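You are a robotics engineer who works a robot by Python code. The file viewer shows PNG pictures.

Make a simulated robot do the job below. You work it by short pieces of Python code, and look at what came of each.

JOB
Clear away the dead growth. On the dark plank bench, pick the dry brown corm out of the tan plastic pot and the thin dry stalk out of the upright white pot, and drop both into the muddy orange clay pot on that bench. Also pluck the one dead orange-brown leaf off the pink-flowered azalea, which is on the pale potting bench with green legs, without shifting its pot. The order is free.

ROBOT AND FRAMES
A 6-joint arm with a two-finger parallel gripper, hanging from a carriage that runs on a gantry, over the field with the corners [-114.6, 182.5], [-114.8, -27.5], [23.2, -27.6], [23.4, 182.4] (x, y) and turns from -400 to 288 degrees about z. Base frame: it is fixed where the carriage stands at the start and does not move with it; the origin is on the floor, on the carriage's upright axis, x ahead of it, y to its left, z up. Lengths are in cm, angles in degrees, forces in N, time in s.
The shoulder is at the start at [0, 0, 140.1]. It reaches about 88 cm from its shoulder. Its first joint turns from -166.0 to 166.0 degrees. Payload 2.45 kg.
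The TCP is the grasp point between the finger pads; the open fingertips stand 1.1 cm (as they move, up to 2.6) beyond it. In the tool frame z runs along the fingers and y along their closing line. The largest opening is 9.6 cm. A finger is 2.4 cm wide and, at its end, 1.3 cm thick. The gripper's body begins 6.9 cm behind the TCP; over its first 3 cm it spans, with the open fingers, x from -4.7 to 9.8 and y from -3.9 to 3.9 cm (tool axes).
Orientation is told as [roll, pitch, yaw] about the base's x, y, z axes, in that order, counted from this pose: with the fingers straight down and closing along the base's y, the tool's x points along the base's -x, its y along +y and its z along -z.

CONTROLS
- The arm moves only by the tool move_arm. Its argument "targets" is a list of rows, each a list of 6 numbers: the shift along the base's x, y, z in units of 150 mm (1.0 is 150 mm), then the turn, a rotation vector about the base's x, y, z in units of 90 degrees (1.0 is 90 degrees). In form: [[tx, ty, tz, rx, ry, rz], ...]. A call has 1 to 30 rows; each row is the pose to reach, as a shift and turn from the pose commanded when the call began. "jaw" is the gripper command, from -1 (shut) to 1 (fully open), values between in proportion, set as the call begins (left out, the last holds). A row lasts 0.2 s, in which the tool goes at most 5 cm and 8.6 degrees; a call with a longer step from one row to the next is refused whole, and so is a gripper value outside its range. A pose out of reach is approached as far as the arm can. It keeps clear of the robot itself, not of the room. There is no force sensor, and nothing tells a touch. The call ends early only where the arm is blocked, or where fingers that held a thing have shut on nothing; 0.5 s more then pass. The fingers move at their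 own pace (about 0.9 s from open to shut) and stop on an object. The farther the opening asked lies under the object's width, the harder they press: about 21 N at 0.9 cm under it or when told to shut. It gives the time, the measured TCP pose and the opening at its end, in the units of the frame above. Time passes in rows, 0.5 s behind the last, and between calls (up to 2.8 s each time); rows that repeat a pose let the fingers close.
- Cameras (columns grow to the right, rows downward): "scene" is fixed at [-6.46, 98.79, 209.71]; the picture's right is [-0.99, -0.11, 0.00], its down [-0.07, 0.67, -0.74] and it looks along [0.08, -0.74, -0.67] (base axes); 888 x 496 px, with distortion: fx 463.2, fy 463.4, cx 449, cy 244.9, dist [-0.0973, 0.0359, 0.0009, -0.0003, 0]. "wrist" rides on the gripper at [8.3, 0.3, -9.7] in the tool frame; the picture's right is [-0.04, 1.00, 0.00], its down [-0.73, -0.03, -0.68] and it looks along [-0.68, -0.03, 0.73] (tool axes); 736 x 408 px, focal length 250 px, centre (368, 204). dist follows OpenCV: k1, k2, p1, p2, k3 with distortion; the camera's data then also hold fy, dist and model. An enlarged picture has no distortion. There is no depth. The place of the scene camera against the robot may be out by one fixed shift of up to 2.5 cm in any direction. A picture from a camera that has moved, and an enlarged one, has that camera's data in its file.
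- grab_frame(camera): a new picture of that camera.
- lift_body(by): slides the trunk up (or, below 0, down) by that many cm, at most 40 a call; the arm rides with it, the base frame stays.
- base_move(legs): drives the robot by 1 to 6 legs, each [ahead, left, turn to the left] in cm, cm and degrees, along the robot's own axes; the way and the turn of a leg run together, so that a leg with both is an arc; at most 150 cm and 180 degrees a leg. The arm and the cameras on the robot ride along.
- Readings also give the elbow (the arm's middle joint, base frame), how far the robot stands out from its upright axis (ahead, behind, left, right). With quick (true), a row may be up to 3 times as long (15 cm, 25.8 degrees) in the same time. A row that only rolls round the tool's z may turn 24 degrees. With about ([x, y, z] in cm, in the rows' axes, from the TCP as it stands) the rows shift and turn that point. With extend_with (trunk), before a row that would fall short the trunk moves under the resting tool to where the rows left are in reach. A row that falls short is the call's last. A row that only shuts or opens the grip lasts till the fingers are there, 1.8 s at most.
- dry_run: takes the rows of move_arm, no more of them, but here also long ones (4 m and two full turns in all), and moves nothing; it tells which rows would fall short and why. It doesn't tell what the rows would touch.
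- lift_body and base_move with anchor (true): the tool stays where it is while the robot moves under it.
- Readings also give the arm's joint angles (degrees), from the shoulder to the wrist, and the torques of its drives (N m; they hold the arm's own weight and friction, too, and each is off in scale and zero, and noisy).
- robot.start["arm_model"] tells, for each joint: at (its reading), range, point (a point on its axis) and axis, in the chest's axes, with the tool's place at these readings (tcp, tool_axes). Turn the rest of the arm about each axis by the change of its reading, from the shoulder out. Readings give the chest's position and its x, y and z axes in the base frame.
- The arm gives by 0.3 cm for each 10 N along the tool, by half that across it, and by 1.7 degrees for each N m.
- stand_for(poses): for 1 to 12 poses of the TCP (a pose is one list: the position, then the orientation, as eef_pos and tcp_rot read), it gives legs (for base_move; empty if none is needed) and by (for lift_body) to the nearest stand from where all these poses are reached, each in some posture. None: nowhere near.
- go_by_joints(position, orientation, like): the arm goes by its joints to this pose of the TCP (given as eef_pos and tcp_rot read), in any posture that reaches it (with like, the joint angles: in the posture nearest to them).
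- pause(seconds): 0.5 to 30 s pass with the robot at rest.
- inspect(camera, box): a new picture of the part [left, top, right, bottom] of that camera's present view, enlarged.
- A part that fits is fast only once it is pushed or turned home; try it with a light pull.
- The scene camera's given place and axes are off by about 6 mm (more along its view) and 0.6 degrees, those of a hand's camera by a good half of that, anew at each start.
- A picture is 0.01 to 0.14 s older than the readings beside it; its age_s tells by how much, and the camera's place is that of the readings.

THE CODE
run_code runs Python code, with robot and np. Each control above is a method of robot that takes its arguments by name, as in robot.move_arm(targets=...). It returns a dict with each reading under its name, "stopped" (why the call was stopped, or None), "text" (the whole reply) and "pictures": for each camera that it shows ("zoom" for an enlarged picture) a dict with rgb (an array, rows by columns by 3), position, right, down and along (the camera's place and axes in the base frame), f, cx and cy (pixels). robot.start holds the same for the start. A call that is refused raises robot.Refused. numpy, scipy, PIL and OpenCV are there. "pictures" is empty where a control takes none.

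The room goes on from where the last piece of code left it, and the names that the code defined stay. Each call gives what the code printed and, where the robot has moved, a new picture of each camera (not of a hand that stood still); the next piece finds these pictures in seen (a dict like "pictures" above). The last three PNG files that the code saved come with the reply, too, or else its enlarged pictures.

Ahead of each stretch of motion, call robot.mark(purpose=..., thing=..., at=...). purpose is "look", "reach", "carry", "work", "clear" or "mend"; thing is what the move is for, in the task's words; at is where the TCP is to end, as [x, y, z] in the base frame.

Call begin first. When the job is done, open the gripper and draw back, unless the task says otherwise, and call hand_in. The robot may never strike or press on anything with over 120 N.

Request:
begin()

```text
The code runs in /workdir/runs/start0.
time_s: 0.0
eef_pos: [51.41, -12.3, 99.97]
tcp_rot: [0.0, 0.0, 0.0]
gripper_width: 9.59
joint angles: [13.4, 35.4, 0.0, 78.1, 0.0, -113.6, -13.4]
joint torques: [-1.44, 17.4, 0.69, 7.48, 0.07, -0.11, 0.41]
elbow: [22.98, -5.12, 113.24]
trunk travel left (down, up): [-51.4, 8.8]
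robot x, y, heading: [-0.1, 0.17, -0.2]
stands out: [56.1, 9.4, 9.4, 19.2]
chest position: [0.13, 0.02, 140.04]
chest axes: [[1.0, 0.0, 0.0], [0.0, 1.0, 0.0], [0.0, 0.0, 1.0]]
at 0 s; pictures: scene, wrist
```

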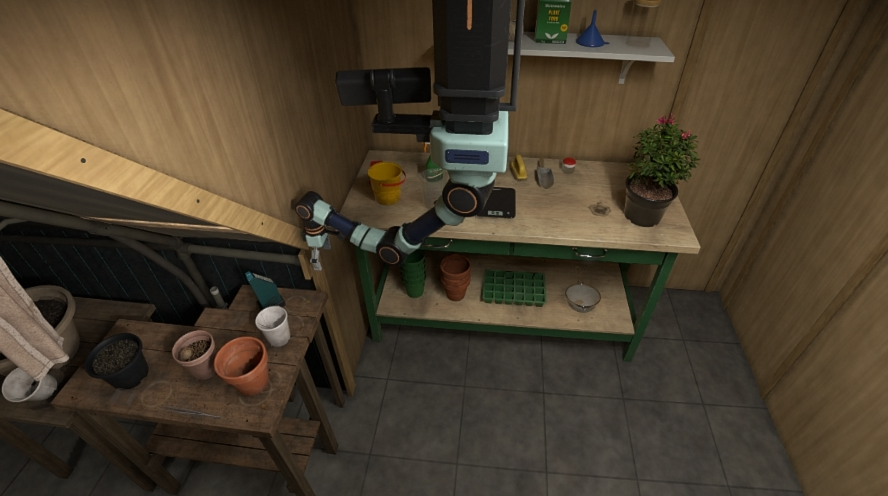

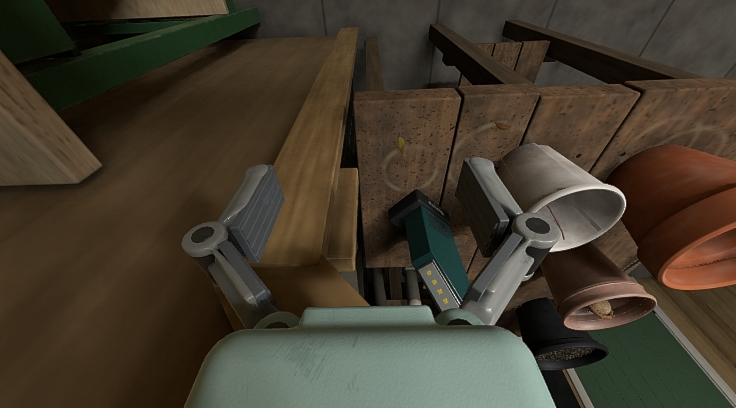

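```python
from PIL import Image
import cv2, os
print(robot.start.keys())
print(robot.start['arm_model'])
for k,v in robot.start['pictures'].items():
    print(k,{a:b for a,b in v.items() if a!='rgb'})
def save(p,name):
    Image.fromarray(np.asarray(p['rgb']).astype('uint8')).save(name)
z1=robot.inspect(camera='scene',box=[160,270,320,400])['pictures']['zoom']; save(z1,'z1.png')
z2=robot.inspect(camera='scene',box=[590,105,740,235])['pictures']['zoom']; save(z2,'z2.png')
z3=robot.inspect(camera='wrist',box=[480,130,736,380])['pictures']['zoom']; save(z3,'z3.png')
for z in (z1,z2,z3): print(z['rgb'].shape,{a:b for a,b in z.items() if a!='rgb'})
```

```text
dict_keys(['stopped', 'text', 'time_s', 'eef_pos', 'tcp_rot', 'gripper_width', 'joint angles', 'joint torques', 'elbow', 'trunk travel left (down, up)', 'robot x, y, heading', 'stands out', 'chest position', 'chest axes', 'pictures', 'arm_model'])
{'at': [13.39, 35.45, 0.0, 78.15, 0.0, -113.6, -13.39], 'range': [[-164.0, 164.0], [-66.0, 124.0], [0.0, 0.0], [2.0, 147.0], [-164.0, 164.0], [-115.0, 55.0], [-172.0, 172.0]], 'point': [[0.0, 0.0, 10.09], [0.0, 0.0, 0.0], [5.99, -1.43, -8.65], [22.86, -5.44, -26.72], [32.95, -7.84, -26.17], [51.38, -12.23, -17.9], [51.38, -12.23, -24.9]], 'axis': [[0.0, 0.0, -1.0], [-0.2315, -0.9728, 0.0], [0.0, 0.0, 0.0], [-0.2315, -0.9728, 0.0], [0.8915, -0.2122, 0.4003], [-0.2315, -0.9728, 0.0001], [-0.0001, -0.0001, -1.0]], 'slides': [False, False, False, False, False, False, False], 'tcp': [51.38, -12.23, -40.06], 'tool_axes': [[-1.0, 0.0, 0.0001], [0.0, 1.0, -0.0001], [-0.0001, -0.0001, -1.0]]}
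scene {'position': array([ -6.46,  98.79, 209.71]), 'right': array([-0.994 , -0.1094,  0.    ]), 'down': array([-0.0733,  0.6663, -0.742 ]), 'along': array([ 0.0812, -0.7376, -0.6704]), 'f': 463.2, 'cx': 449.0, 'cy': 244.9, 'fy': 463.4, 'dist': array([-0.0973,  0.0359,  0.0009, -0.0003,  0.    ]), 'model': 'radial', 'age_s': 0.087}
wrist {'position': array([ 43.12, -11.97, 109.72]), 'right': array([ 3.950e-02,  9.992e-01, -6.000e-04]), 'down': array([ 0.733 , -0.0287,  0.6795]), 'along': array([ 0.679 , -0.0273, -0.7336]), 'f': 250.4, 'cx': 368.0, 'cy': 204.0, 'age_s': 0.094}
(498, 888, 3) {'position': array([ -6.46,  98.79, 209.71]), 'right': array([-0.994 , -0.1094,  0.    ]), 'down': array([-0.0733,  0.6663, -0.742 ]), 'along': array([ 0.0812, -0.7376, -0.6704]), 'f': 1694.3, 'cx': 1232.7, 'cy': -92.3, 'age_s': 0.087}
(498, 888, 3) {'position': array([ -6.46,  98.79, 209.71]), 'right': array([-0.994 , -0.1094,  0.    ]), 'down': array([-0.0733,  0.6663, -0.742 ]), 'along': array([ 0.0812, -0.7376, -0.6704]), 'f': 1694.3, 'cx': -372.3, 'cy': 534.9, 'age_s': 0.087}
(408, 736, 3) {'position': array([ 43.12, -11.97, 109.72]), 'right': array([ 3.950e-02,  9.992e-01, -6.000e-04]), 'down': array([ 0.733 , -0.0287,  0.6795]), 'along': array([ 0.679 , -0.0273, -0.7336]), 'f': 408.6, 'cx': 135.4, 'cy': 120.8, 'age_s': 0.094}
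at 0 s; pictures: z1.png, z2.png, z3.png
```

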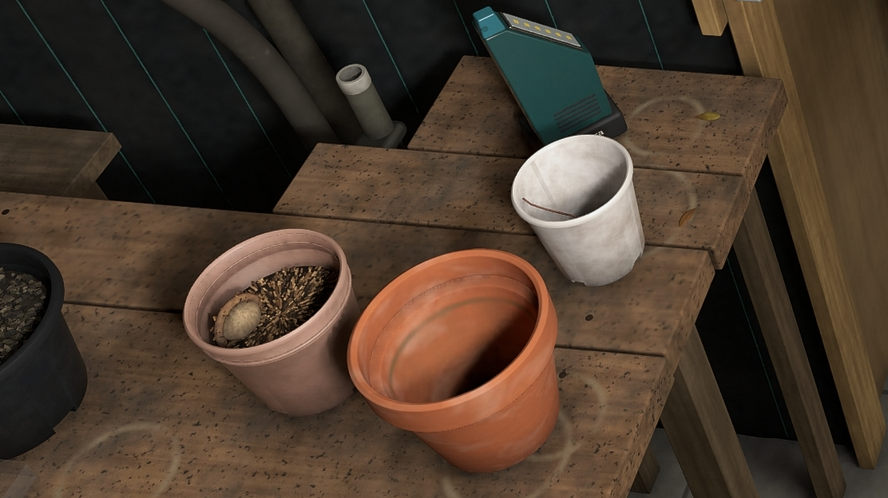

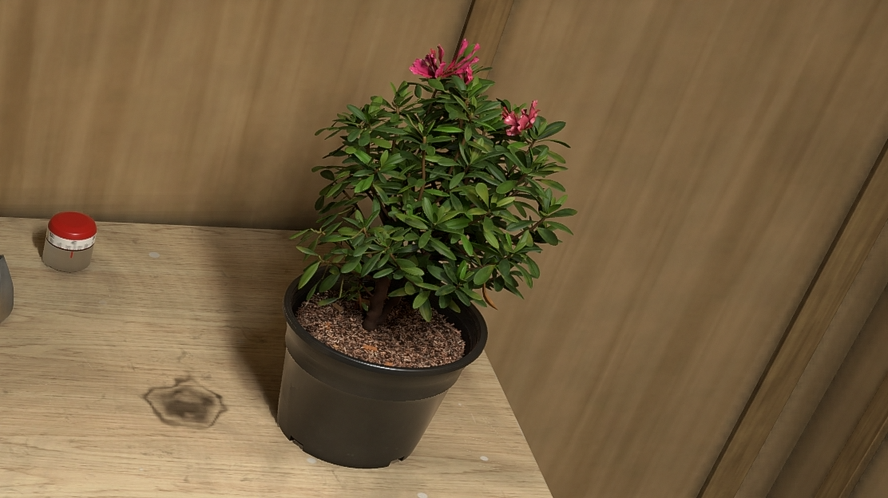

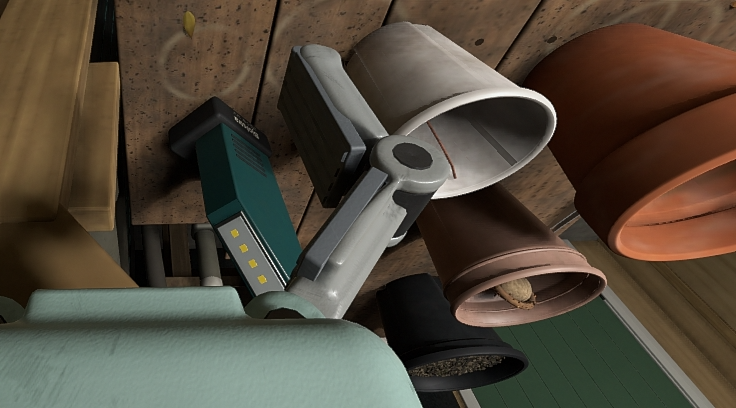

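```python
z4=robot.inspect(camera='scene',box=[245,298,305,352])['pictures']['zoom']; save(z4,'z1.png')
z5=robot.inspect(camera='scene',box=[655,160,705,200])['pictures']['zoom']; save(z5,'z2.png')
z6=robot.inspect(camera='scene',box=[165,325,225,380])['pictures']['zoom']; save(z6,'z3.png')
for z in (z4,z5,z6): print(z['rgb'].shape,{a:b for a,b in z.items() if a!='rgb'})
```

```text
(498, 888, 3) {'position': array([ -6.46,  98.79, 209.71]), 'right': array([-0.994 , -0.1094,  0.    ]), 'down': array([-0.0733,  0.6663, -0.742 ]), 'along': array([ 0.0812, -0.7376, -0.6704]), 'f': 4131.9, 'cx': 2022.7, 'cy': -477.6, 'age_s': 0.087}
(498, 888, 3) {'position': array([ -6.46,  98.79, 209.71]), 'right': array([-0.994 , -0.1094,  0.    ]), 'down': array([-0.0733,  0.6663, -0.742 ]), 'along': array([ 0.0812, -0.7376, -0.6704]), 'f': 5517.7, 'cx': -2381.9, 'cy': 1045.0, 'age_s': 0.087}
(498, 888, 3) {'position': array([ -6.46,  98.79, 209.71]), 'right': array([-0.994 , -0.1094,  0.    ]), 'down': array([-0.0733,  0.6663, -0.742 ]), 'along': array([ 0.0812, -0.7376, -0.6704]), 'f': 3954.2, 'cx': 2683.3, 'cy': -698.8, 'age_s': 0.087}
at 0 s; pictures: z1.png, z2.png, z3.png
```

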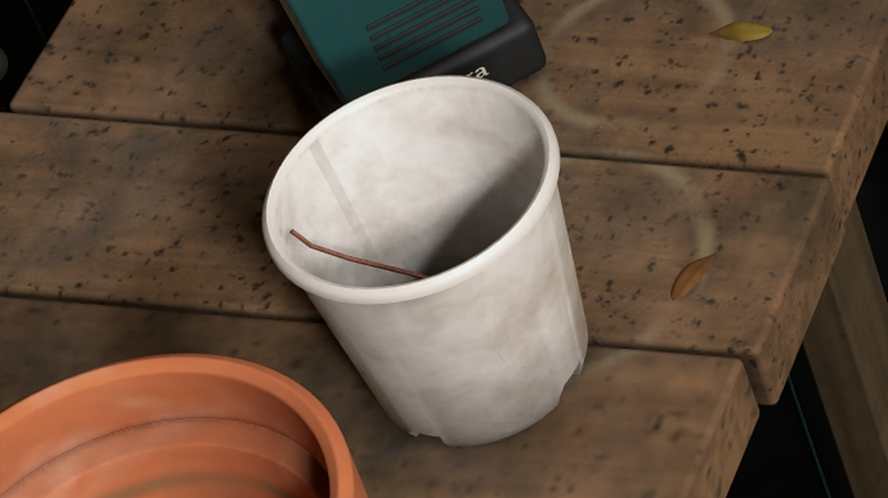

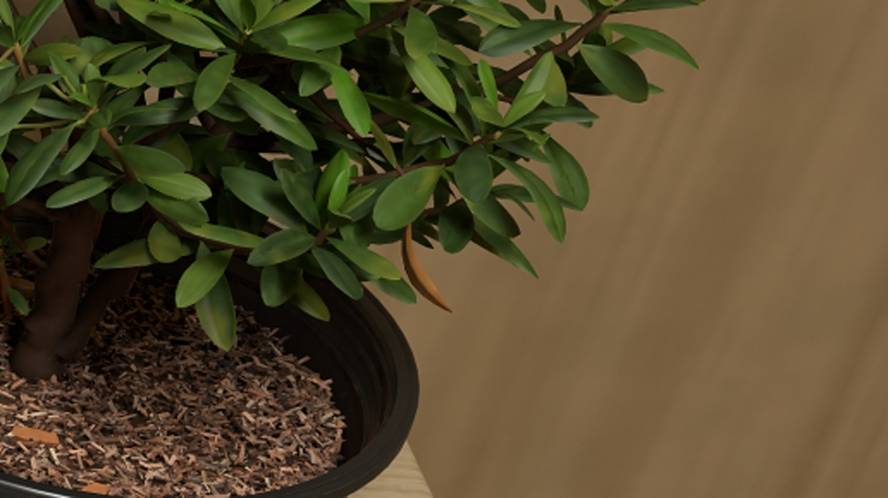

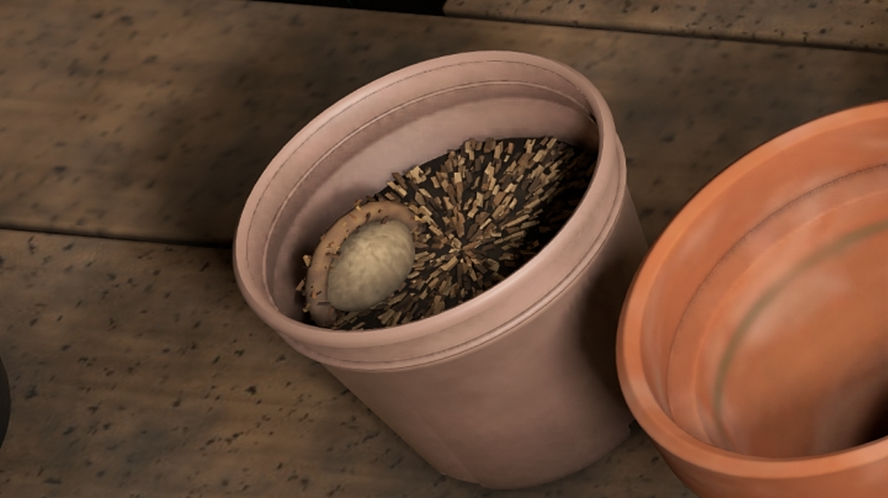

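```python
z7=robot.inspect(camera='wrist',box=[520,165,640,260])['pictures']['zoom']; save(z7,'z1.png')
z8=robot.inspect(camera='wrist',box=[550,270,670,340])['pictures']['zoom']; save(z8,'z2.png')
z9=robot.inspect(camera='scene',box=[230,160,430,330])['pictures']['zoom']; save(z9,'z3.png')
for z in (z7,z8,z9): print(z['rgb'].shape,{a:b for a,b in z.items() if a!='rgb'})
```

```text
(408, 736, 3) {'position': array([ 43.12, -11.97, 109.72]), 'right': array([ 3.950e-02,  9.992e-01, -6.000e-04]), 'down': array([ 0.733 , -0.0287,  0.6795]), 'along': array([ 0.679 , -0.0273, -0.7336]), 'f': 1075.2, 'cx': -542.5, 'cy': 167.5, 'age_s': 0.094}
(408, 736, 3) {'position': array([ 43.12, -11.97, 109.72]), 'right': array([ 3.950e-02,  9.992e-01, -6.000e-04]), 'down': array([ 0.733 , -0.0287,  0.6795]), 'along': array([ 0.679 , -0.0273, -0.7336]), 'f': 1459.2, 'cx': -1042.5, 'cy': -384.7, 'age_s': 0.094}
(498, 888, 3) {'position': array([ -6.46,  98.79, 209.71]), 'right': array([-0.994 , -0.1094,  0.    ]), 'down': array([-0.0733,  0.6663, -0.742 ]), 'along': array([ 0.0812, -0.7376, -0.6704]), 'f': 1326.6, 'cx': 792.2, 'cy': 249.2, 'age_s': 0.087}
at 0 s; pictures: z1.png, z2.png, z3.png
```

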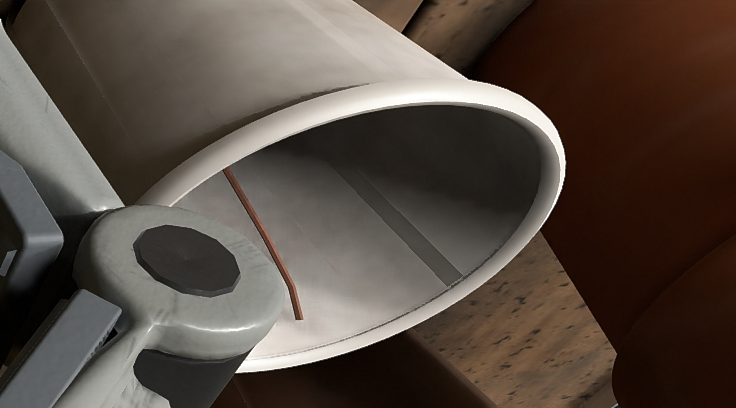

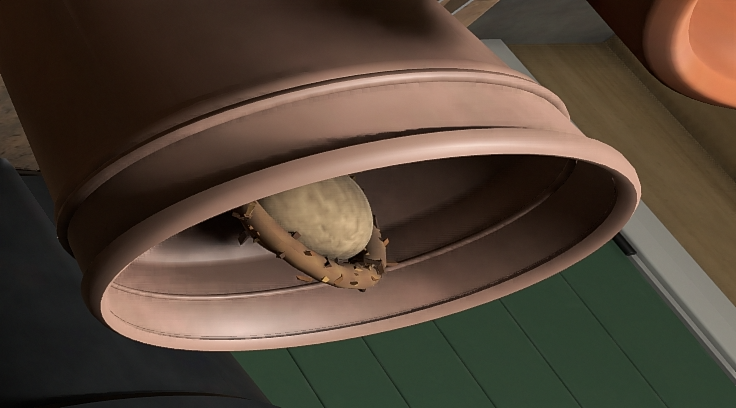

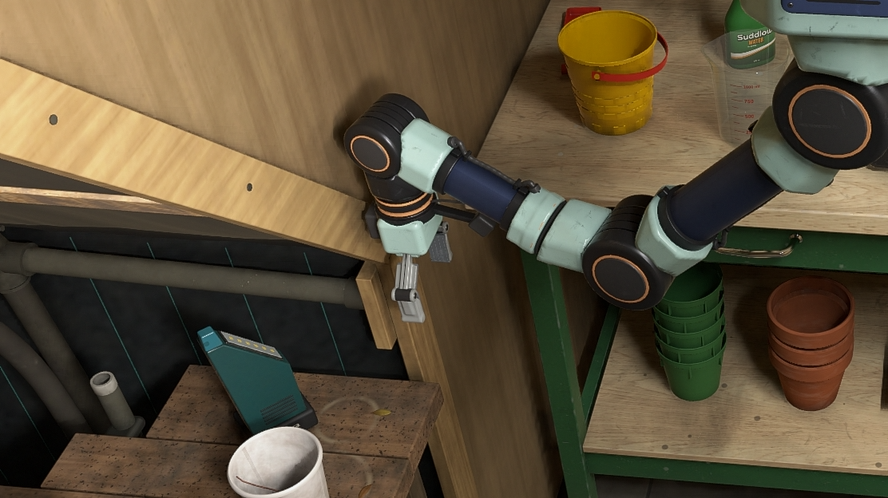

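```python
from scipy.spatial.transform import Rotation as Rot
from scipy.optimize import least_squares
np.set_printoptions(precision=2,suppress=True)
def ray(p,u,v):
    if 'dist' in p and p.get('dist') is not None:
        K=np.array([[p['f'],0,p['cx']],[0,p.get('fy',p['f']),p['cy']],[0,0,1]])
        x,y=cv2.undistortPoints(np.array([[[u,v]]],float),K,np.array(p['dist'],float))[0,0]
    else:
        x=(u-p['cx'])/p['f'];y=(v-p['cy'])/p['f']
    d=x*np.array(p['right'])+y*np.array(p['down'])+np.array(p['along'])
    return np.array(p['position'],float),d/np.linalg.norm(d)
def proj(p,X):
    X=np.atleast_2d(X)-p['position']
    x=X@p['right']/(X@p['along']);y=X@p['down']/(X@p['along'])
    if 'dist' in p and p.get('dist') is not None:
        k1,k2,p1,p2,k3=p['dist'];r2=x*x+y*y;s=1+k1*r2+k2*r2**2+k3*r2**3
        x,y=x*s+2*p1*x*y+p2*(r2+2*x*x),y*s+p1*(r2+2*y*y)+2*p2*x*y
    return np.stack([p['f']*x+p['cx'],p.get('fy',p['f'])*y+p['cy']],-1)
def tri(*obs):
    A=np.zeros((3,3));b=np.zeros(3);rs=[ray(*o) for o in obs]
    for o,d in rs:
        M=np.eye(3)-np.outer(d,d);A+=M;b+=M@o
    X=np.linalg.solve(A,b)
    return X,[float(np.round(np.linalg.norm(np.cross(X-o,d)),2)) for o,d in rs]
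def atz(p,u,v,z):
    o,d=ray(p,u,v);return o+d*(z-o[2])/d[2]
S0=robot.start['pictures']['scene'];W0=robot.start['pictures']['wrist']
print('tip',tri((z4,292,232),(z7,299,319)))
print('kink',tri((z4,311,246),(z7,291,285)))
print('corm',tri((z6,371,266),(z8,320,215)))
print('leaf yellow',tri((z4,745,32),(z3,188,24)))
print('leaf orange',tri((z4,692,277),(W0,502,126)))
print('corner',tri((z1,785,80),(W0,354,92)))
print('corner2',tri((z1,465,56),(W0,364,267)))
def fitrim(obs,x0):
    def res(q):
        r=[]
        for p,pts in obs:
            for u,v in pts:
                X=atz(p,u,v,q[2]); r.append(np.hypot(*(X[:2]-q[:2]))-q[3])
        return r
    s=least_squares(res,x0);return s.x,np.abs(s.fun).max()
print('white',fitrim([(z4,[(262,220),(275,168),(330,113),(400,82),(460,75),(520,95),(558,150),(545,215),(490,265),(420,296),(350,302),(290,275)]),(z7,[(150,198),(230,135),(330,95),(430,80),(520,95),(565,160),(540,230),(470,293),(380,338),(290,366),(245,372)])],[65,5,85,5]))
print('tan',fitrim([(z6,[(233,255),(260,170),(330,105),(420,60),(490,50),(570,68),(615,130),(600,215),(520,295),(420,338),(340,345),(270,320)]),(z8,[(82,290),(120,240),(230,180),(380,140),(520,127),(610,148),(641,190),(600,245),(480,300),(350,335),(220,351),(120,340)])],[85,15,85,6]))
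print('orange',fitrim([(z1,[(348,355),(365,305),(410,266),(470,248),(520,258),(548,300),(535,355),(490,390),(430,406),(375,393)]),(z3,[(608,238),(625,205),(680,168),(730,147),(625,258),(680,260),(730,252)])],[70,25,85,7]))
```

```text
tip (array([67.47, 11.28, 89.6 ]), [0.83, 0.83])
kink (array([66.98, 11.27, 88.79]), [0.8, 0.8])
corm (array([85.41, 26.09, 89.85]), [0.98, 0.98])
leaf yellow (array([59.63, -8.25, 79.01]), [0.88, 0.88])
leaf orange (array([57.34,  4.48, 79.23]), [0.89, 0.89])
corner (array([ 53.24, -14.14,  78.35]), [0.42, 0.42])
corner2 (array([ 87.7 , -14.05,  79.45]), [1.15, 1.15])
white (array([63.28, 10.  , 90.73,  5.25]), np.float64(1.195052409699434))
tan (array([83.08, 24.7 , 92.4 ,  6.51]), np.float64(1.421648623857462))
orange (array([64.94, 27.49, 93.95,  8.06]), np.float64(1.0356601759755435))
at 0 s; pictures: none, as the robot has not moved
```

```python
for n,uv in dict(post=(350,394),legR=(631,359),legL=(378,339),corner=(720,291),wall=(765,400),wall2=(800,495),dleg=(333,453)).items():
    print(n,atz(S0,*uv,0))
a=robot.inspect(camera='scene',box=[0,60,440,496])['pictures']['zoom']; save(a,'z1.png')
b=robot.inspect(camera='scene',box=[290,185,350,280])['pictures']['zoom']; save(b,'z2.png')
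c=robot.inspect(camera='scene',box=[320,0,720,280])['pictures']['zoom']; save(c,'z3.png')
print(proj(b,[[51.41,-12.3,99.97],[51.41,-12.3+4.8,98.87],[51.41,-12.3-4.8,98.87],[43.12,-11.97,109.72]]))
```

```text
post [ 56.2  -15.39   0.  ]
legR [-88.64 -51.58   0.  ]
legL [ 49.54 -50.4    0.  ]
corner [-154.53 -107.86    0.  ]
wall [-154.38  -32.43    0.  ]
wall2 [-152.42   13.86    0.  ]
dleg [56.22 15.14  0.  ]
[[438.86 362.05]
 [418.74 424.13]
 [464.21 326.04]
 [534.64 263.66]]
at 0 s; pictures: z1.png, z2.png, z3.png
```

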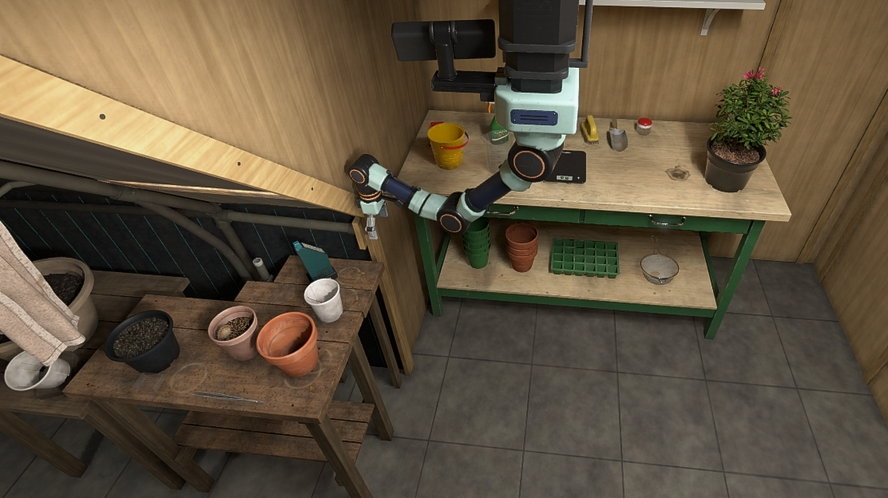

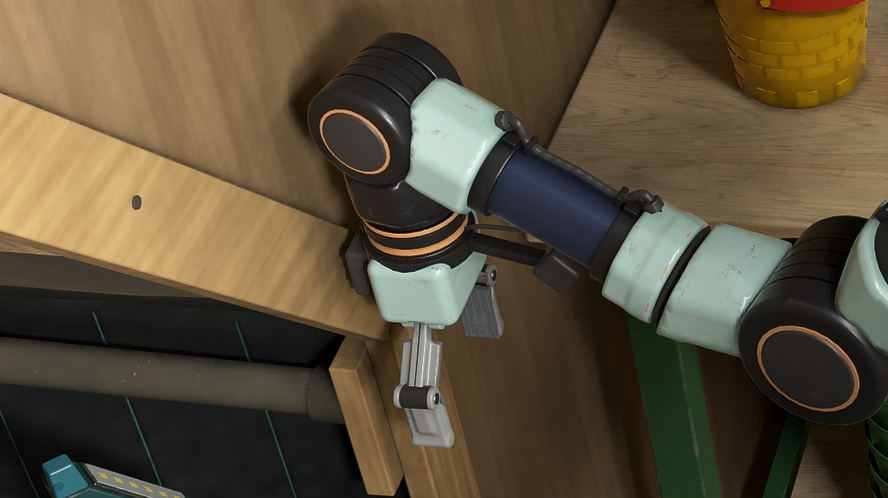

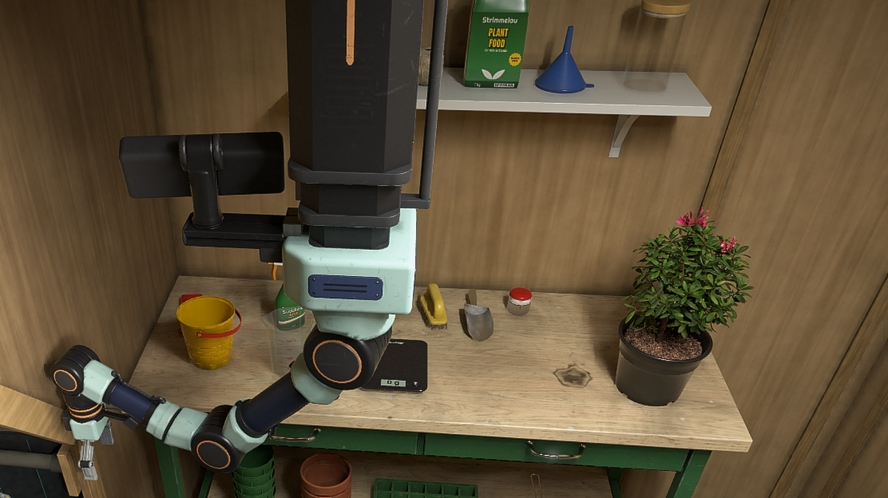

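```python
def atx(p,u,v,x):
    o,d=ray(p,u,v);return o+d*(x-o[0])/d[0]
def aty(p,u,v,y):
    o,d=ray(p,u,v);return o+d*(y-o[1])/d[1]
for x in (54,56,58,60):
    print(x,[atx(S0,*uv,x) for uv in [(300,248),(200,221),(100,191),(0,160),(0,110),(295,223)]])
print('floor wall',[atz(S0,*uv,0) for uv in [(356,389),(345,395),(368,338),(341,406)]])
print('wrist floor',[atz(W0,*uv,0) for uv in [(340,28),(359,27),(336,37),(260,38),(367,38),(378,38)]])
print('wrist beam',[ (atx(W0,*uv,56)) for uv in [(322,255),(368,305),(262,265),(232,328),(352,100),(275,165)]])
a=robot.inspect(camera='scene',box=[0,100,330,330])['pictures']['zoom']; save(a,'z1.png')
b2=robot.inspect(camera='wrist',box=[180,150,460,340])['pictures']['zoom']; save(b2,'z2.png')
im=Image.fromarray(S0['rgb']).resize((1776,992),Image.LANCZOS); im=Image.fromarray((255*(np.asarray(im)/255)**0.65).astype('uint8')); im.save('z3.png')
```

```text
54 [array([ 54.  ,  -5.73, 108.53]), array([ 54.  ,  30.8 , 149.53]), array([ 54.  ,  48.22, 169.73]), array([ 54.  ,  58.16, 181.5 ]), array([ 54.  ,  54.4 , 186.32]), array([ 54.  ,  -7.02, 118.03])]
56 [array([ 56.  ,  -9.19, 105.18]), array([ 56.  ,  28.55, 147.53]), array([ 56.  ,  46.54, 168.41]), array([ 56.  ,  56.81, 180.57]), array([ 56.  ,  52.94, 185.55]), array([ 56.  , -10.52, 115.  ])]
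58 [array([ 58.  , -12.65, 101.83]), array([ 58.  ,  26.3 , 145.54]), array([ 58.  ,  44.87, 167.08]), array([ 58.  ,  55.47, 179.64]), array([ 58.  ,  51.47, 184.77]), array([ 58.  , -14.02, 111.97])]
60 [array([ 60.  , -16.1 ,  98.49]), array([ 60.  ,  24.05, 143.55]), array([ 60.  ,  43.2 , 165.76]), array([ 60.  ,  54.13, 178.7 ]), array([ 60.,  50., 184.]), array([ 60.  , -17.52, 108.93])]
floor wall [array([ 53.89, -18.53,  -0.  ]), array([ 58.56, -14.54,   0.  ]), array([ 55.22, -50.41,   0.  ]), array([58.93, -8.39,  0.  ])]
wrist floor [array([ 57.56, -22.74,   0.  ]), array([ 57.53, -15.85,   0.  ]), array([ 60.23, -24.53,   0.  ]), array([ 59.44, -52.68,   0.  ]), array([ 61.  , -13.11,   0.  ]), array([61.16, -9.04,  0.  ])]
wrist beam [array([ 56.  , -15.37, 100.38]), array([ 56.  , -12.48, 103.65]), array([ 56.  , -18.97, 101.02]), array([ 56.  , -19.34, 104.71]), array([ 56.  , -14.71,  74.55]), array([ 56.  , -21.19,  90.07])]
at 0 s; pictures: z1.png, z2.png, z3.png
```

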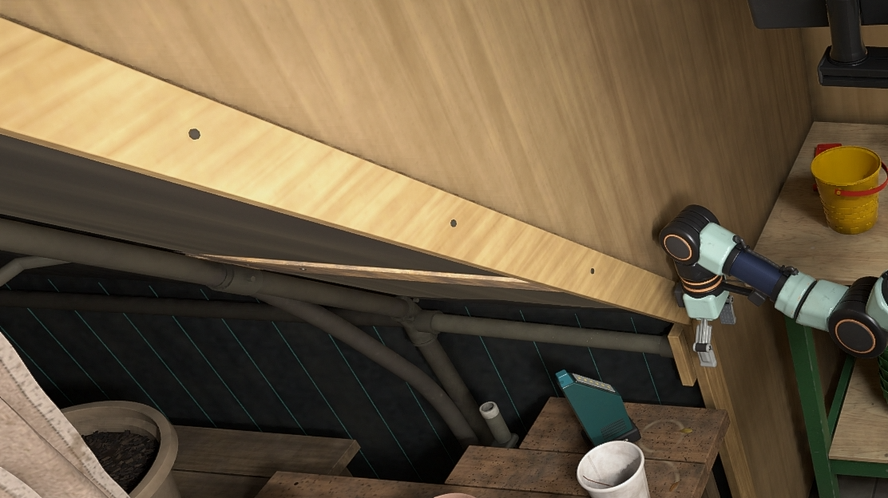

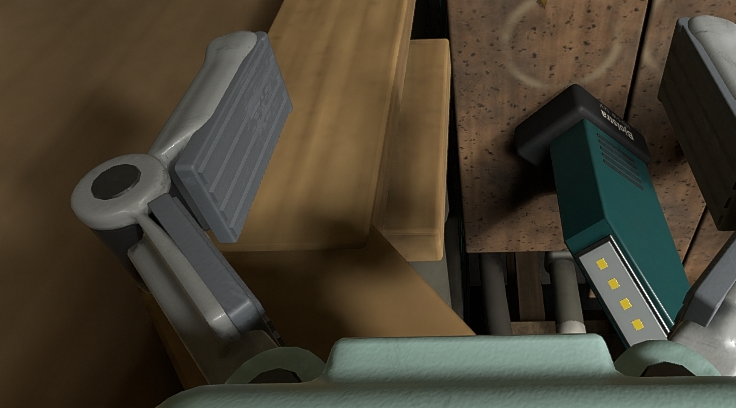

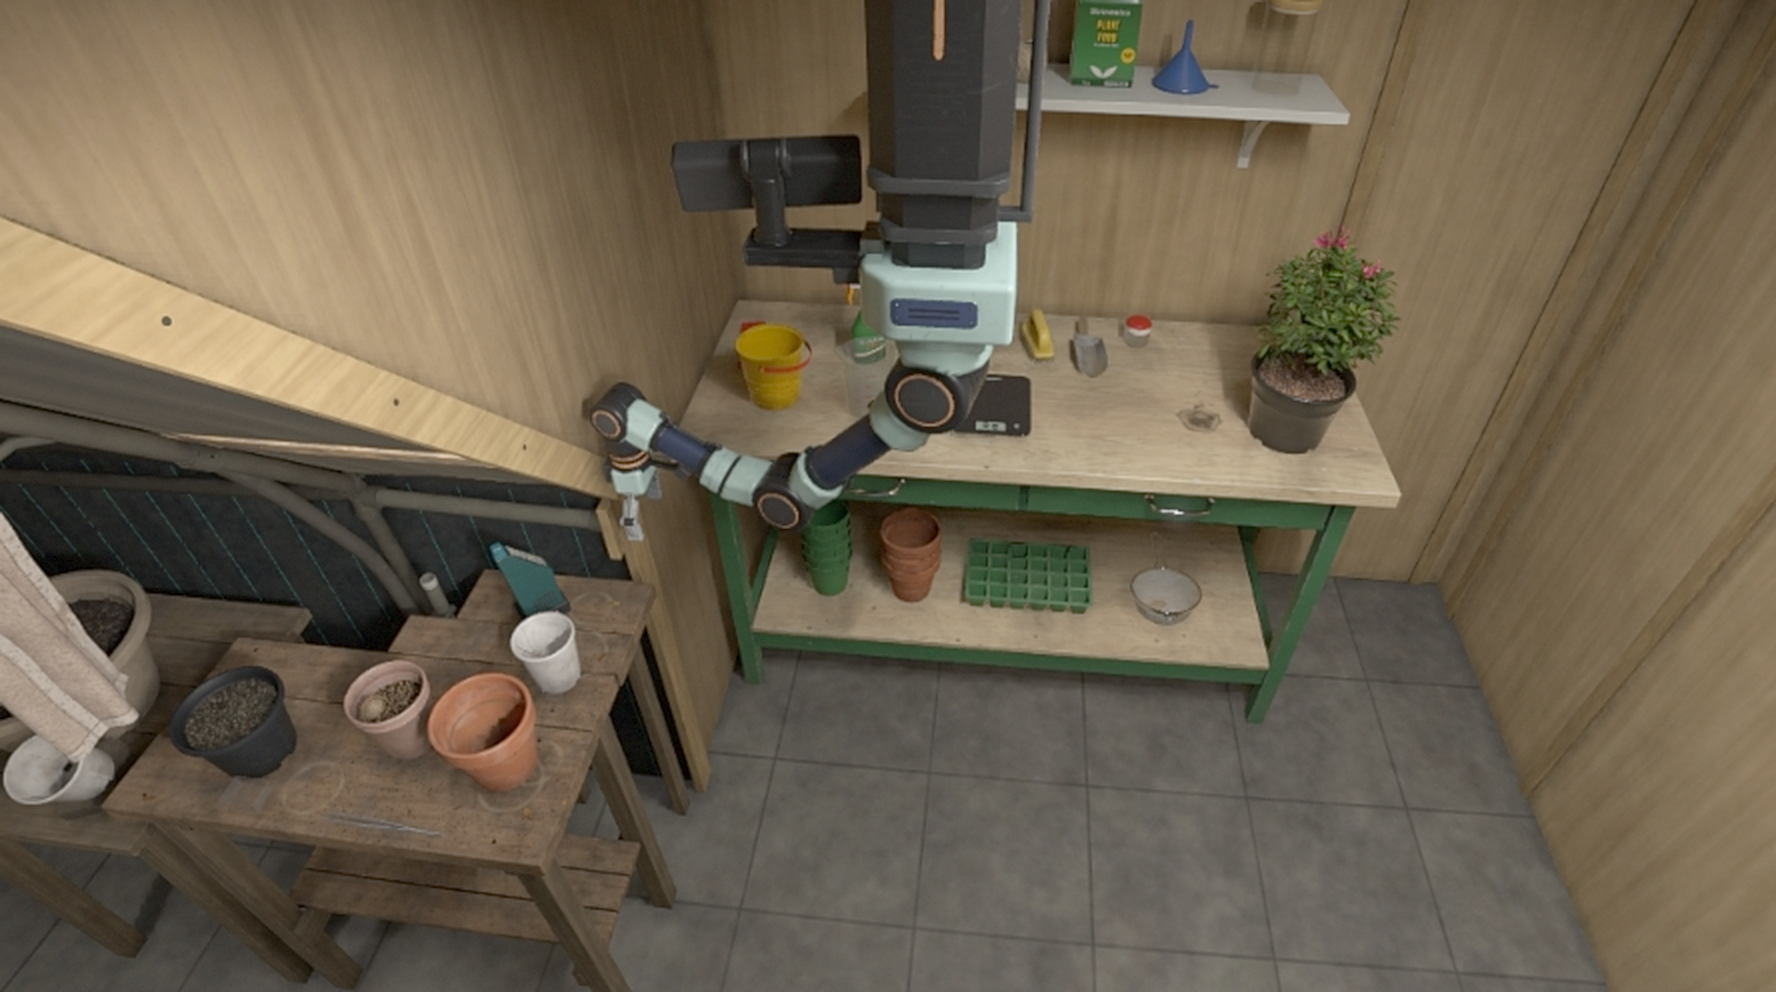

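```python
for y in (5,0,-5,-10,-19):
    print(y,[aty(S0,*uv,y) for uv in [(337,72),(341,105),(431,68),(374,130)]])
a=robot.inspect(camera='scene',box=[130,375,240,435])['pictures']['zoom']; save(a,'z1.png')
az=robot.inspect(camera='scene',box=[620,112,710,200])['pictures']['zoom']; save(az,'z2.png')
a=robot.inspect(camera='scene',box=[60,190,320,320])['pictures']['zoom']; Image.fromarray((255*(a['rgb']/255)**0.55).astype('uint8')).save('z3.png')
for z in (80,85,90):
    print(z,[atz(S0,*uv,z) for uv in [(699,246),(370,151),(342,208)]], atz(z2,360,467,z), atz(z2,278,415,z))
for z in (100,105,110,115): print(atz(z5,408,228,z),atz(z5,451,312,z))
```

```text
5 [array([ 27.98,   5.  , 171.96]), array([ 28.23,   5.  , 164.34]), array([  7.61,   5.  , 173.5 ]), array([ 21.25,   5.  , 158.42])]
0 [array([ 29.81,   0.  , 169.95]), array([ 30.07,   0.  , 161.92]), array([  8.36,   0.  , 171.57]), array([ 22.73,   0.  , 155.69])]
-5 [array([ 31.65,  -5.  , 167.94]), array([ 31.92,  -5.  , 159.5 ]), array([  9.11,  -5.  , 169.63]), array([ 24.2 ,  -5.  , 152.95])]
-10 [array([ 33.49, -10.  , 165.93]), array([ 33.77, -10.  , 157.08]), array([  9.86, -10.  , 167.7 ]), array([ 25.68, -10.  , 150.22])]
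-19 [array([ 36.79, -19.  , 162.3 ]), array([ 37.1 , -19.  , 152.73]), array([ 11.21, -19.  , 164.23]), array([ 28.34, -19.  , 145.3 ])]
80 [array([-97.25, -55.02,  80.  ]), array([  60.24, -114.88,   80.  ]), array([ 61.06, -63.75,  80.  ])] [-76.41 -65.53  80.  ] [-68.41 -74.76  80.  ]
85 [array([-93.75, -49.09,  85.  ]), array([  57.67, -106.64,   85.  ]), array([ 58.45, -57.49,  85.  ])] [-73.71 -59.19  85.  ] [-66.03 -68.07  85.  ]
90 [array([-90.25, -43.16,  90.  ]), array([ 55.1, -98.4,  90. ]), array([ 55.85, -51.22,  90.  ])] [-71.01 -52.86  90.  ] [-63.64 -61.38  90.  ]
[-86.81 -75.71 100.  ] [-86.93 -70.48 100.  ]
[-83.15 -67.76 105.  ] [-83.26 -62.77 105.  ]
[-79.49 -59.81 110.  ] [-79.59 -55.05 110.  ]
[-75.83 -51.85 115.  ] [-75.92 -47.34 115.  ]
at 0 s; pictures: z1.png, z2.png, z3.png
```

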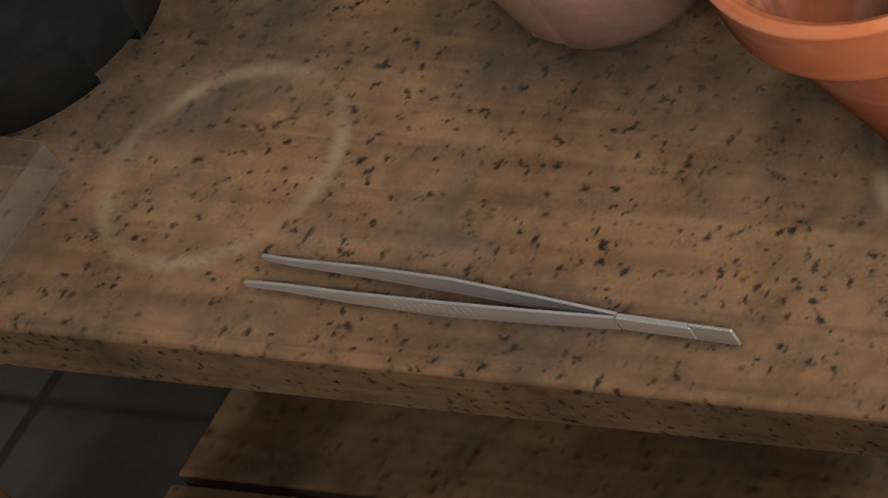

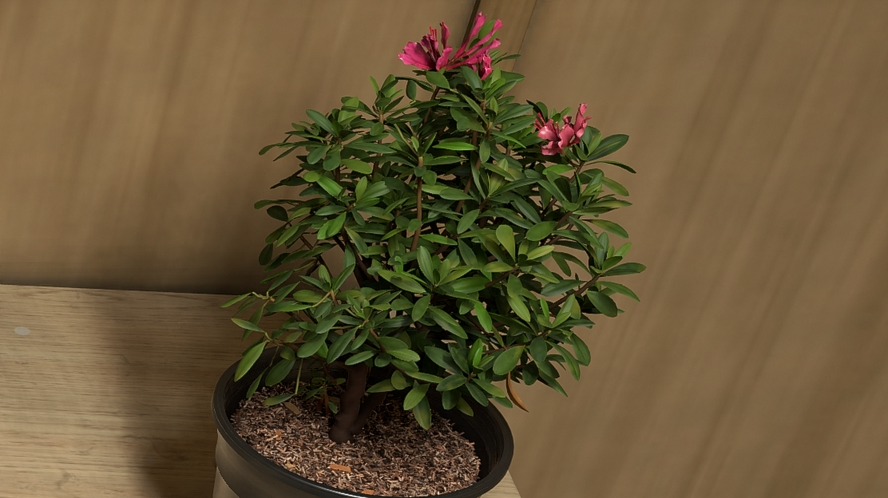

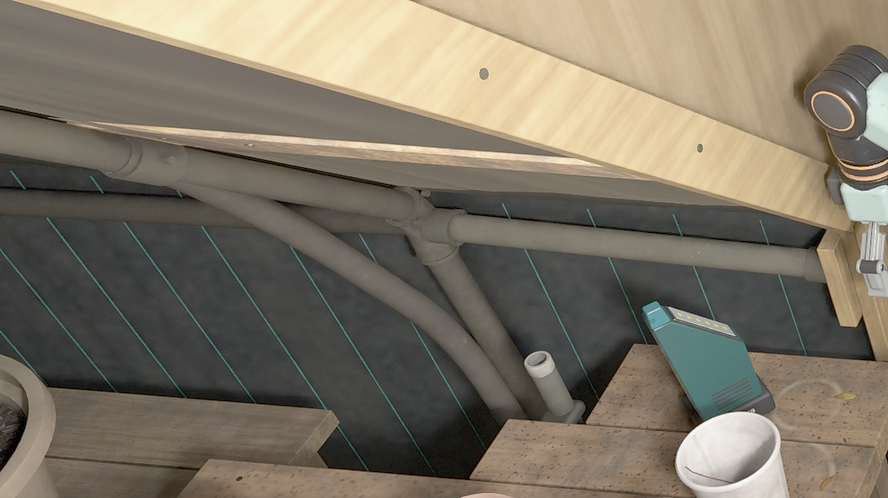

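```python
from scipy.spatial.transform import Slerp
from scipy.interpolate import PchipInterpolator
R0=np.diag([-1.,1,-1])
def RR(rpy): return Rot.from_euler('xyz',rpy,degrees=True)
def TM(rpy): return RR(rpy).as_matrix()@R0
last=robot.start
def st(r):
    global last
    last=r
    print('t',r['time_s'],'stopped',r['stopped'],'pos',r['eef_pos'],'rot',r['tcp_rot'],'w',r['gripper_width'],'\n q',r['joint angles'],'tau',r['joint torques'],'base',r['robot x, y, heading'],'chest',r['chest position'],'elbow',r['elbow'])
    return r
def jaw(w): return float(np.clip(2*w/9.6-1,-1,1))
def plan(wps,v=3.0,w=6.0,start=None,ease=True):
    p0,r0=start if start is not None else (last['eef_pos'],last['tcp_rot'])
    p0=np.array(p0,float);Rs=RR(r0)
    K=[np.zeros(6)]
    for p,r in wps:
        K.append(np.r_[np.array(p,float)-p0,(RR(r)*Rs.inv()).as_rotvec(degrees=True)])
    K=np.array(K);d=np.diff(K,axis=0)
    s=np.r_[0,np.cumsum(np.maximum(np.linalg.norm(d[:,:3],axis=1)/v,np.linalg.norm(d[:,3:],axis=1)/w)+1e-6)]
    f=PchipInterpolator(s,K)
    n=max(2,int(np.ceil(s[-1]*(1.25 if ease else 1))))
    while True:
        t=np.arange(n+1)/n
        u=(0.5*t+0.5*(3*t*t-2*t**3)) if ease else t
        P=f(u*s[-1])
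        dp=np.linalg.norm(np.diff(P[:,:3],axis=0),axis=1).max()
        Rr=Rot.from_rotvec(P[:,3:],degrees=True)
        dr=np.degrees((Rr[1:]*Rr[:-1].inv()).magnitude()).max()
        dr=max(dr,np.linalg.norm(np.diff(P[:,3:],axis=0),axis=1).max())
        if dp<4.9 and dr<8.4: break
        n+=1
    rows=np.c_[P[1:,:3]/15,P[1:,3:]/90]
    poses=[(p0+P[i,:3],(Rr[i]*Rs).as_matrix()@R0) for i in range(1,n+1)]
    return rows.tolist(),poses
def roofd(X):  # distance to wall/roof solid (x>57.3 and above the slope)
    a=57.3-X[0]; b=(116+1.125*X[1]-X[2])/1.505
    return np.hypot(max(a,0),max(b,0)) if (a>0 or b>0) else max(a,b)
def clear(poses):
    return np.array([[roofd(p-T[:,2]*22.2),roofd(p-T[:,2]*10)] for p,T in poses]).T
def go(wps,jw=None,v=3.0,w=6.0,**kw):
    rows,poses=plan(wps,v,w)
    if jw is not None: kw['jaw']=jaw(jw)
    return st(robot.move_arm(targets=rows,**kw))
def dry(wps,v=3.0,w=6.0):
    rows,poses=plan(wps,v,w)
    print(len(rows),'rows; roof',clear(poses))
    print(robot.dry_run(targets=rows)['text'])
print(b['f'], np.dot(np.array([51.4,-12.3,122.2])-b['position'],b['along']))
dry([([50,-2,99],[-4,0,0]),([53,10.5,97.5],[-10,0,0])])
print(robot.stand_for(poses=[[65.3,11,89,-8,0,0],[65,27,104,-10,-10,0],[85,26,91,0,-15,0],[84,26,101,0,-15,0]])['text'])
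```

```text
2401.0 145.30492
10 rows; roof [[ 6.3   6.73  7.08  7.27  7.27  6.97  6.95  7.61  8.6   9.52]
 [ 6.3   6.73  7.08  7.62  8.69 10.06 11.57 13.09 14.45 15.5 ]]
every row is in reach
legs: None
by: None
at 0 s; pictures: scene, wrist
```

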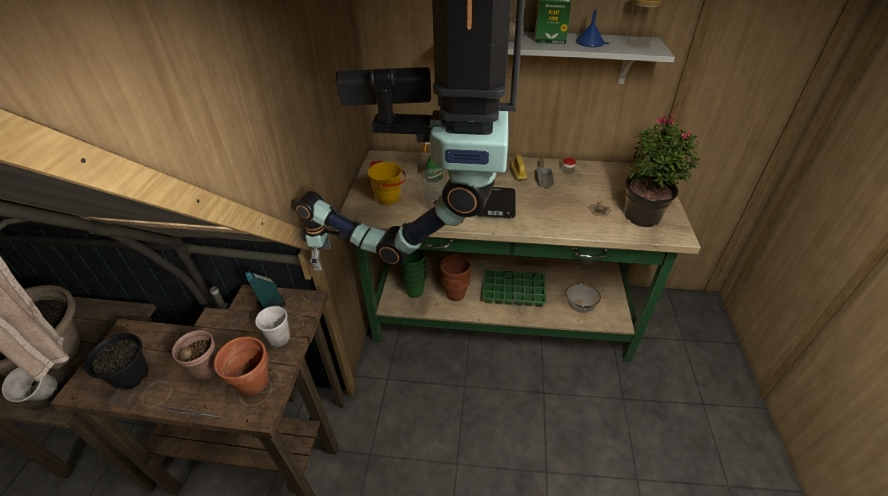

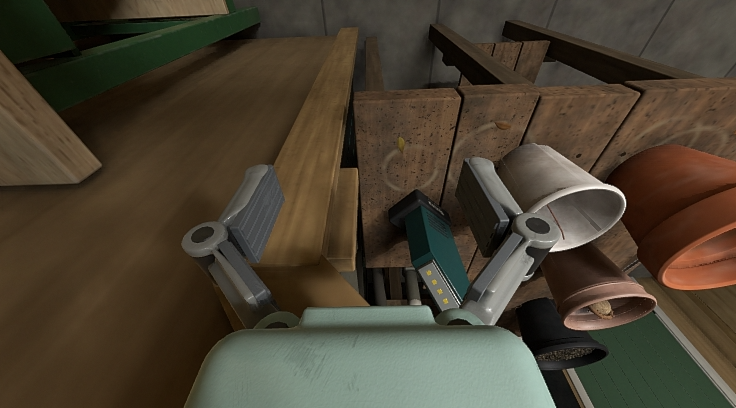

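```python
AM=robot.start['arm_model']
def fk(q):
    T=np.eye(4);pts=[]
    for i in range(7):
        a=np.array(AM['axis'][i]);p=np.array(AM['point'][i])
        pts.append((T@np.r_[p,1])[:3])
        if np.linalg.norm(a)<0.5: continue
        R=Rot.from_rotvec(a/np.linalg.norm(a)*np.radians(q[i]-AM['at'][i])).as_matrix()
        M=np.eye(4);M[:3,:3]=R;M[:3,3]=p-R@p;T=T@M
    return (T@np.r_[AM['tcp'],1])[:3],T[:3,:3]@np.array(AM['tool_axes']).T,np.array(pts)
lo=np.array([r[0] for r in AM['range']]);hi=np.array([r[1] for r in AM['range']]);lo[2]=-1e-3;hi[2]=1e-3
def ik(p,T,chest,head=0,q0=None):
    H=Rot.from_euler('z',head,degrees=True).as_matrix()
    pl=H.T@(np.array(p)-chest);Tl=H.T@T
    def res(q):
        a,B,_=fk(q);return np.r_[a-pl,20*Rot.from_matrix(B@Tl.T).as_rotvec()]
    q0=np.clip(np.array(last['joint angles'] if q0 is None else q0,float),lo+1e-4,hi-1e-4)
    s=least_squares(res,q0,bounds=(lo,hi))
    return s.x,np.linalg.norm(s.fun),fk(s.x)[2]@H.T+chest
PP=[([53,10.5,97.5],[-10,0,0]),([64,11,96],[-10,0,0]),([65.3,11,89],[-8,0,0]),([64,13,102],[-20,-8,0]),([65,27,104],[-10,-15,0]),([85,26,91],[0,-15,0]),([84,26,101],[0,-15,0])]
for ch in ([22,20,140],[22,20,135],[20,22,135]):
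    print(ch)
    for p,r in PP:
        q,e,pts=ik(p,TM(r),np.array(ch,float));print(p,r,q.round(0),round(e,2),pts[3])
for p,r in PP[2:]: print(p,robot.stand_for(poses=[p+r])['text'][:80].replace('\n',' '))
```

```text
[22, 20, 140]
[53, 10.5, 97.5] [-10, 0, 0] [  10.   -3.    0.  126.  -11. -115.  -16.] 2.3 [ 23.92  19.65 104.47]
[64, 11, 96] [-10, 0, 0] [   7.   16.    0.  101.  -11. -115.  -12.] 0.23 [ 35.36  18.36 107.06]
[65.3, 11, 89] [-8, 0, 0] [   8.   16.    0.   88.   -8. -103.  -10.] 0.0 [ 35.22  18.19 107.01]
[64, 13, 102] [-20, -8, 0] [  -1.   14.    0.  113.  -23. -115.  -10.] 1.03 [ 33.95  20.21 106.48]
[65, 27, 104] [-10, -15, 0] [ -16.   15.    0.  116.  -16. -115.    8.] 1.49 [ 34.08  23.55 106.72]
[85, 26, 91] [0, -15, 0] [ -6.  44.   0.  43.  -2. -73.   6.] 0.0 [ 49.19  22.85 117.23]
[84, 26, 101] [0, -15, 0] [ -6.  42.   0.  66.  -2. -93.   6.] 0.0 [ 48.42  22.82 116.34]
[22, 20, 135]
[53, 10.5, 97.5] [-10, 0, 0] [  10.   -4.    0.  133.  -12. -115.  -18.] 4.99 [23.24 19.78 99.44]
[64, 11, 96] [-10, 0, 0] [   7.   16.    0.  108.  -12. -115.  -13.] 3.12 [ 34.94  18.47 101.89]
[65.3, 11, 89] [-8, 0, 0] [   8.   18.    0.   95.   -9. -112.  -11.] 0.0 [ 36.17  18.07 102.42]
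[64, 13, 102] [-20, -8, 0] [  -2.   14.    0.  119.  -26. -115.  -13.] 3.56 [ 34.19  20.33 101.57]
[65, 27, 104] [-10, -15, 0] [ -17.   16.    0.  122.  -18. -115.    6.] 4.07 [ 34.43  23.78 101.87]
[85, 26, 91] [0, -15, 0] [ -6.  43.   0.  55.  -2. -83.   6.] 0.0 [ 48.82  22.81 111.79]
[84, 26, 101] [0, -15, 0] [  -6.   45.    0.   71.   -2. -101.    6.] 0.0 [ 49.44  22.93 112.54]
[20, 22, 135]
[53, 10.5, 97.5] [-10, 0, 0] [  13.    1.    0.  129.  -12. -115.  -20.] 4.76 [23.91 21.11 99.64]
[64, 11, 96] [-10, 0, 0] [   9.   20.    0.  102.  -12. -115.  -15.] 2.42 [ 35.42  19.55 103.02]
[65.3, 11, 89] [-8, 0, 0] [  10.   21.    0.   90.   -8. -110.  -13.] 0.0 [ 36.08  19.19 103.38]
[64, 13, 102] [-20, -8, 0] [   1.   18.    0.  114.  -24. -115.  -15.] 2.88 [ 34.51  21.64 102.51]
[65, 27, 104] [-10, -15, 0] [ -13.   18.    0.  118.  -17. -115.    4.] 3.54 [ 34.28  25.36 102.58]
[85, 26, 91] [0, -15, 0] [ -4.  48.   0.  45.  -1. -79.   4.] 0.0 [ 48.77  23.94 114.15]
[84, 26, 101] [0, -15, 0] [ -4.  48.   0.  64.  -1. -97.   4.] 0.0 [ 48.83  23.98 114.23]
[65.3, 11, 89] legs: [[22.88, 7.51, 0.0]] by: 0.0
[64, 13, 102] legs: [[15.0, 15.0, 0.0]] by: 0.0
[65, 27, 104] legs: [[15.0, 7.5, 0.0]] by: 0.0
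[85, 26, 91] legs: [[22.89, 22.51, 0.0]] by: -20.0
[84, 26, 101] legs: [[22.89, 22.51, 0.0]] by: -10.0
at 0 s; pictures: scene, wrist
```

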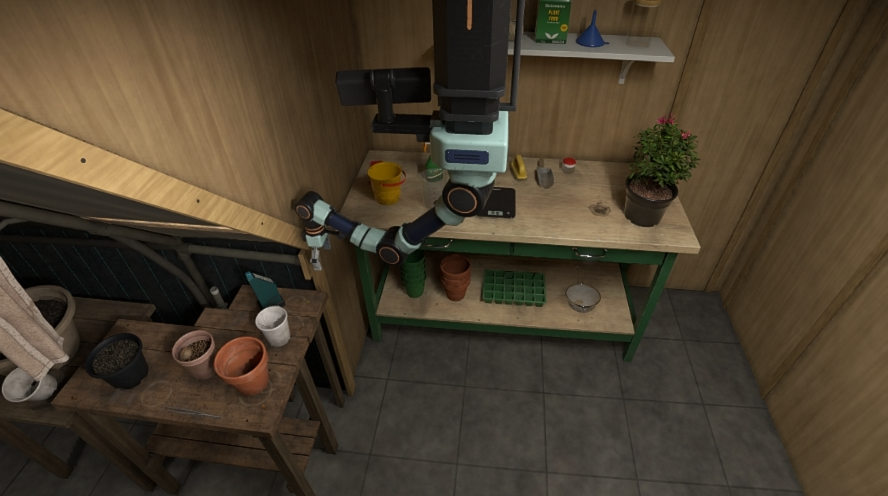

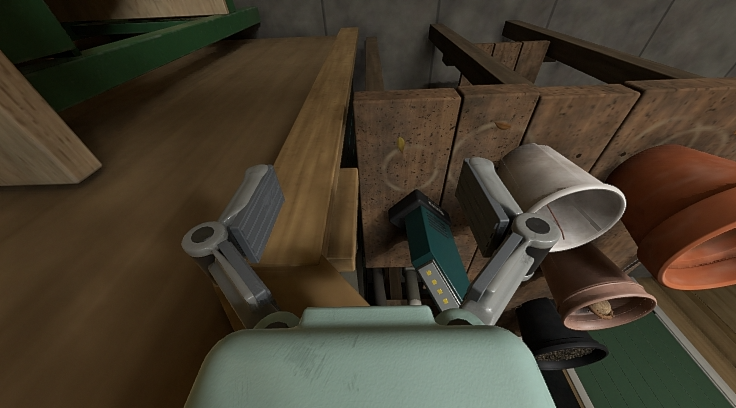

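```python
print('torch',tri((z1,510,20),(z3,262,280)),tri((z1,570,42),(z3,235,234)))
robot.mark(purpose='reach',thing='thin dry stalk in the white pot',at=[65.3,11,89])
r=go([([46.5,0,97],[-10,0,0])])
WA=r['pictures'].get('wrist')
if not r['stopped']:
    r=st(robot.base_move(legs=[[10,10.5,0]]))
```

```text
torch (array([72.86, -3.76, 95.52]), [0.08, 0.08]) (array([69.06, -5.32, 92.73]), [1.06, 1.06])
t 1.9 stopped None pos [46.63, 0.02, 96.89] rot [-10.0, -0.7, 0.0] w 9.59 
 q [-4.8, 23.6, 0.0, 91.5, -11.1, -115.0, 0.2] tau [-0.95, 14.73, 0.83, 7.01, -0.1, -0.18, 0.35] base [-0.1, 0.17, -0.2] chest [0.13, 0.02, 140.04] elbow [17.49, 1.34, 109.06]
t 3.4 stopped None pos [56.61, 10.47, 96.83] rot [-9.9, -0.6, -0.3] w 9.59 
 q [-4.8, 23.7, 0.0, 91.4, -11.0, -115.0, 0.2] tau [-1.35, 13.9, 0.69, 7.71, -0.09, -0.03, 0.39] base [9.96, 10.46, -0.1] chest [9.9, 10.6, 140.06] elbow [27.24, 12.01, 108.99]
at 3 s; pictures: scene, wrist
```

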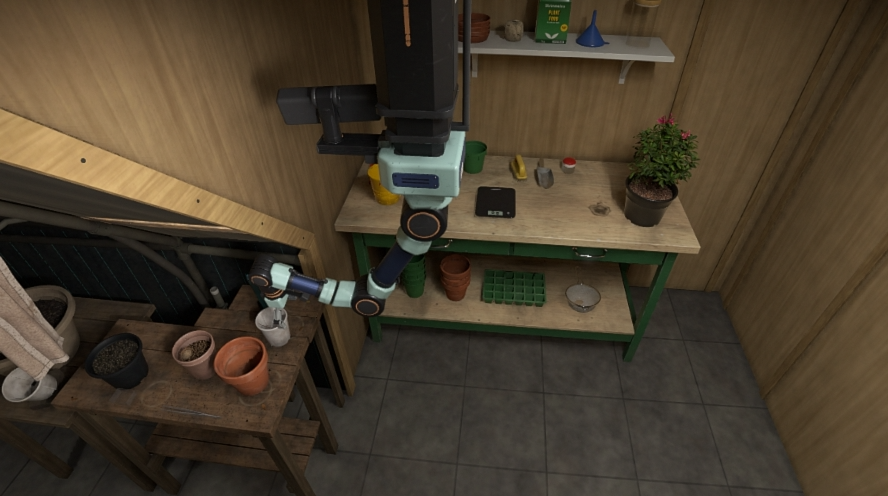

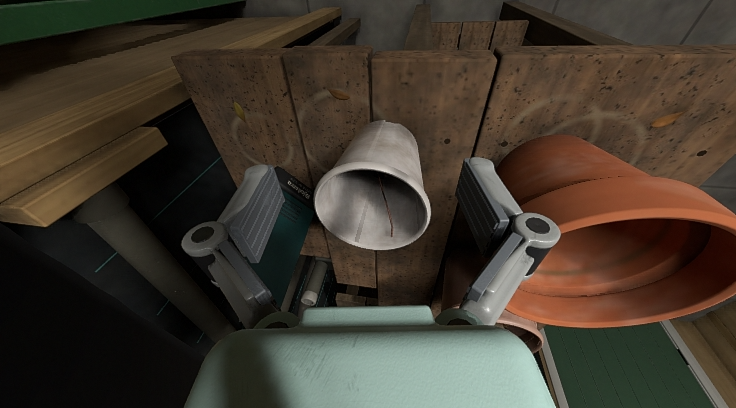

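```python
W1=seen['wrist'];S1=seen['scene'];L1=last
w1=robot.inspect(camera='wrist',box=[305,155,440,255])['pictures']['zoom']; save(w1,'z1.png')
s1=robot.inspect(camera='scene',box=[240,270,310,350])['pictures']['zoom']; save(s1,'z2.png')
Image.fromarray(WA['rgb']).resize((1472,816),Image.LANCZOS).save('z3.png')
for z in (w1,s1,WA): print({a:b for a,b in z.items() if a!='rgb'})
```

```text
Traceback (most recent call last):
  File "code11", line 5, in <module>
    Image.fromarray(WA['rgb']).resize((1472,816),Image.LANCZOS).save('z3.png')
                    ~~^^^^^^^
TypeError: 'NoneType' object is not subscriptable
at 3 s; pictures: z1.png, z2.png
```

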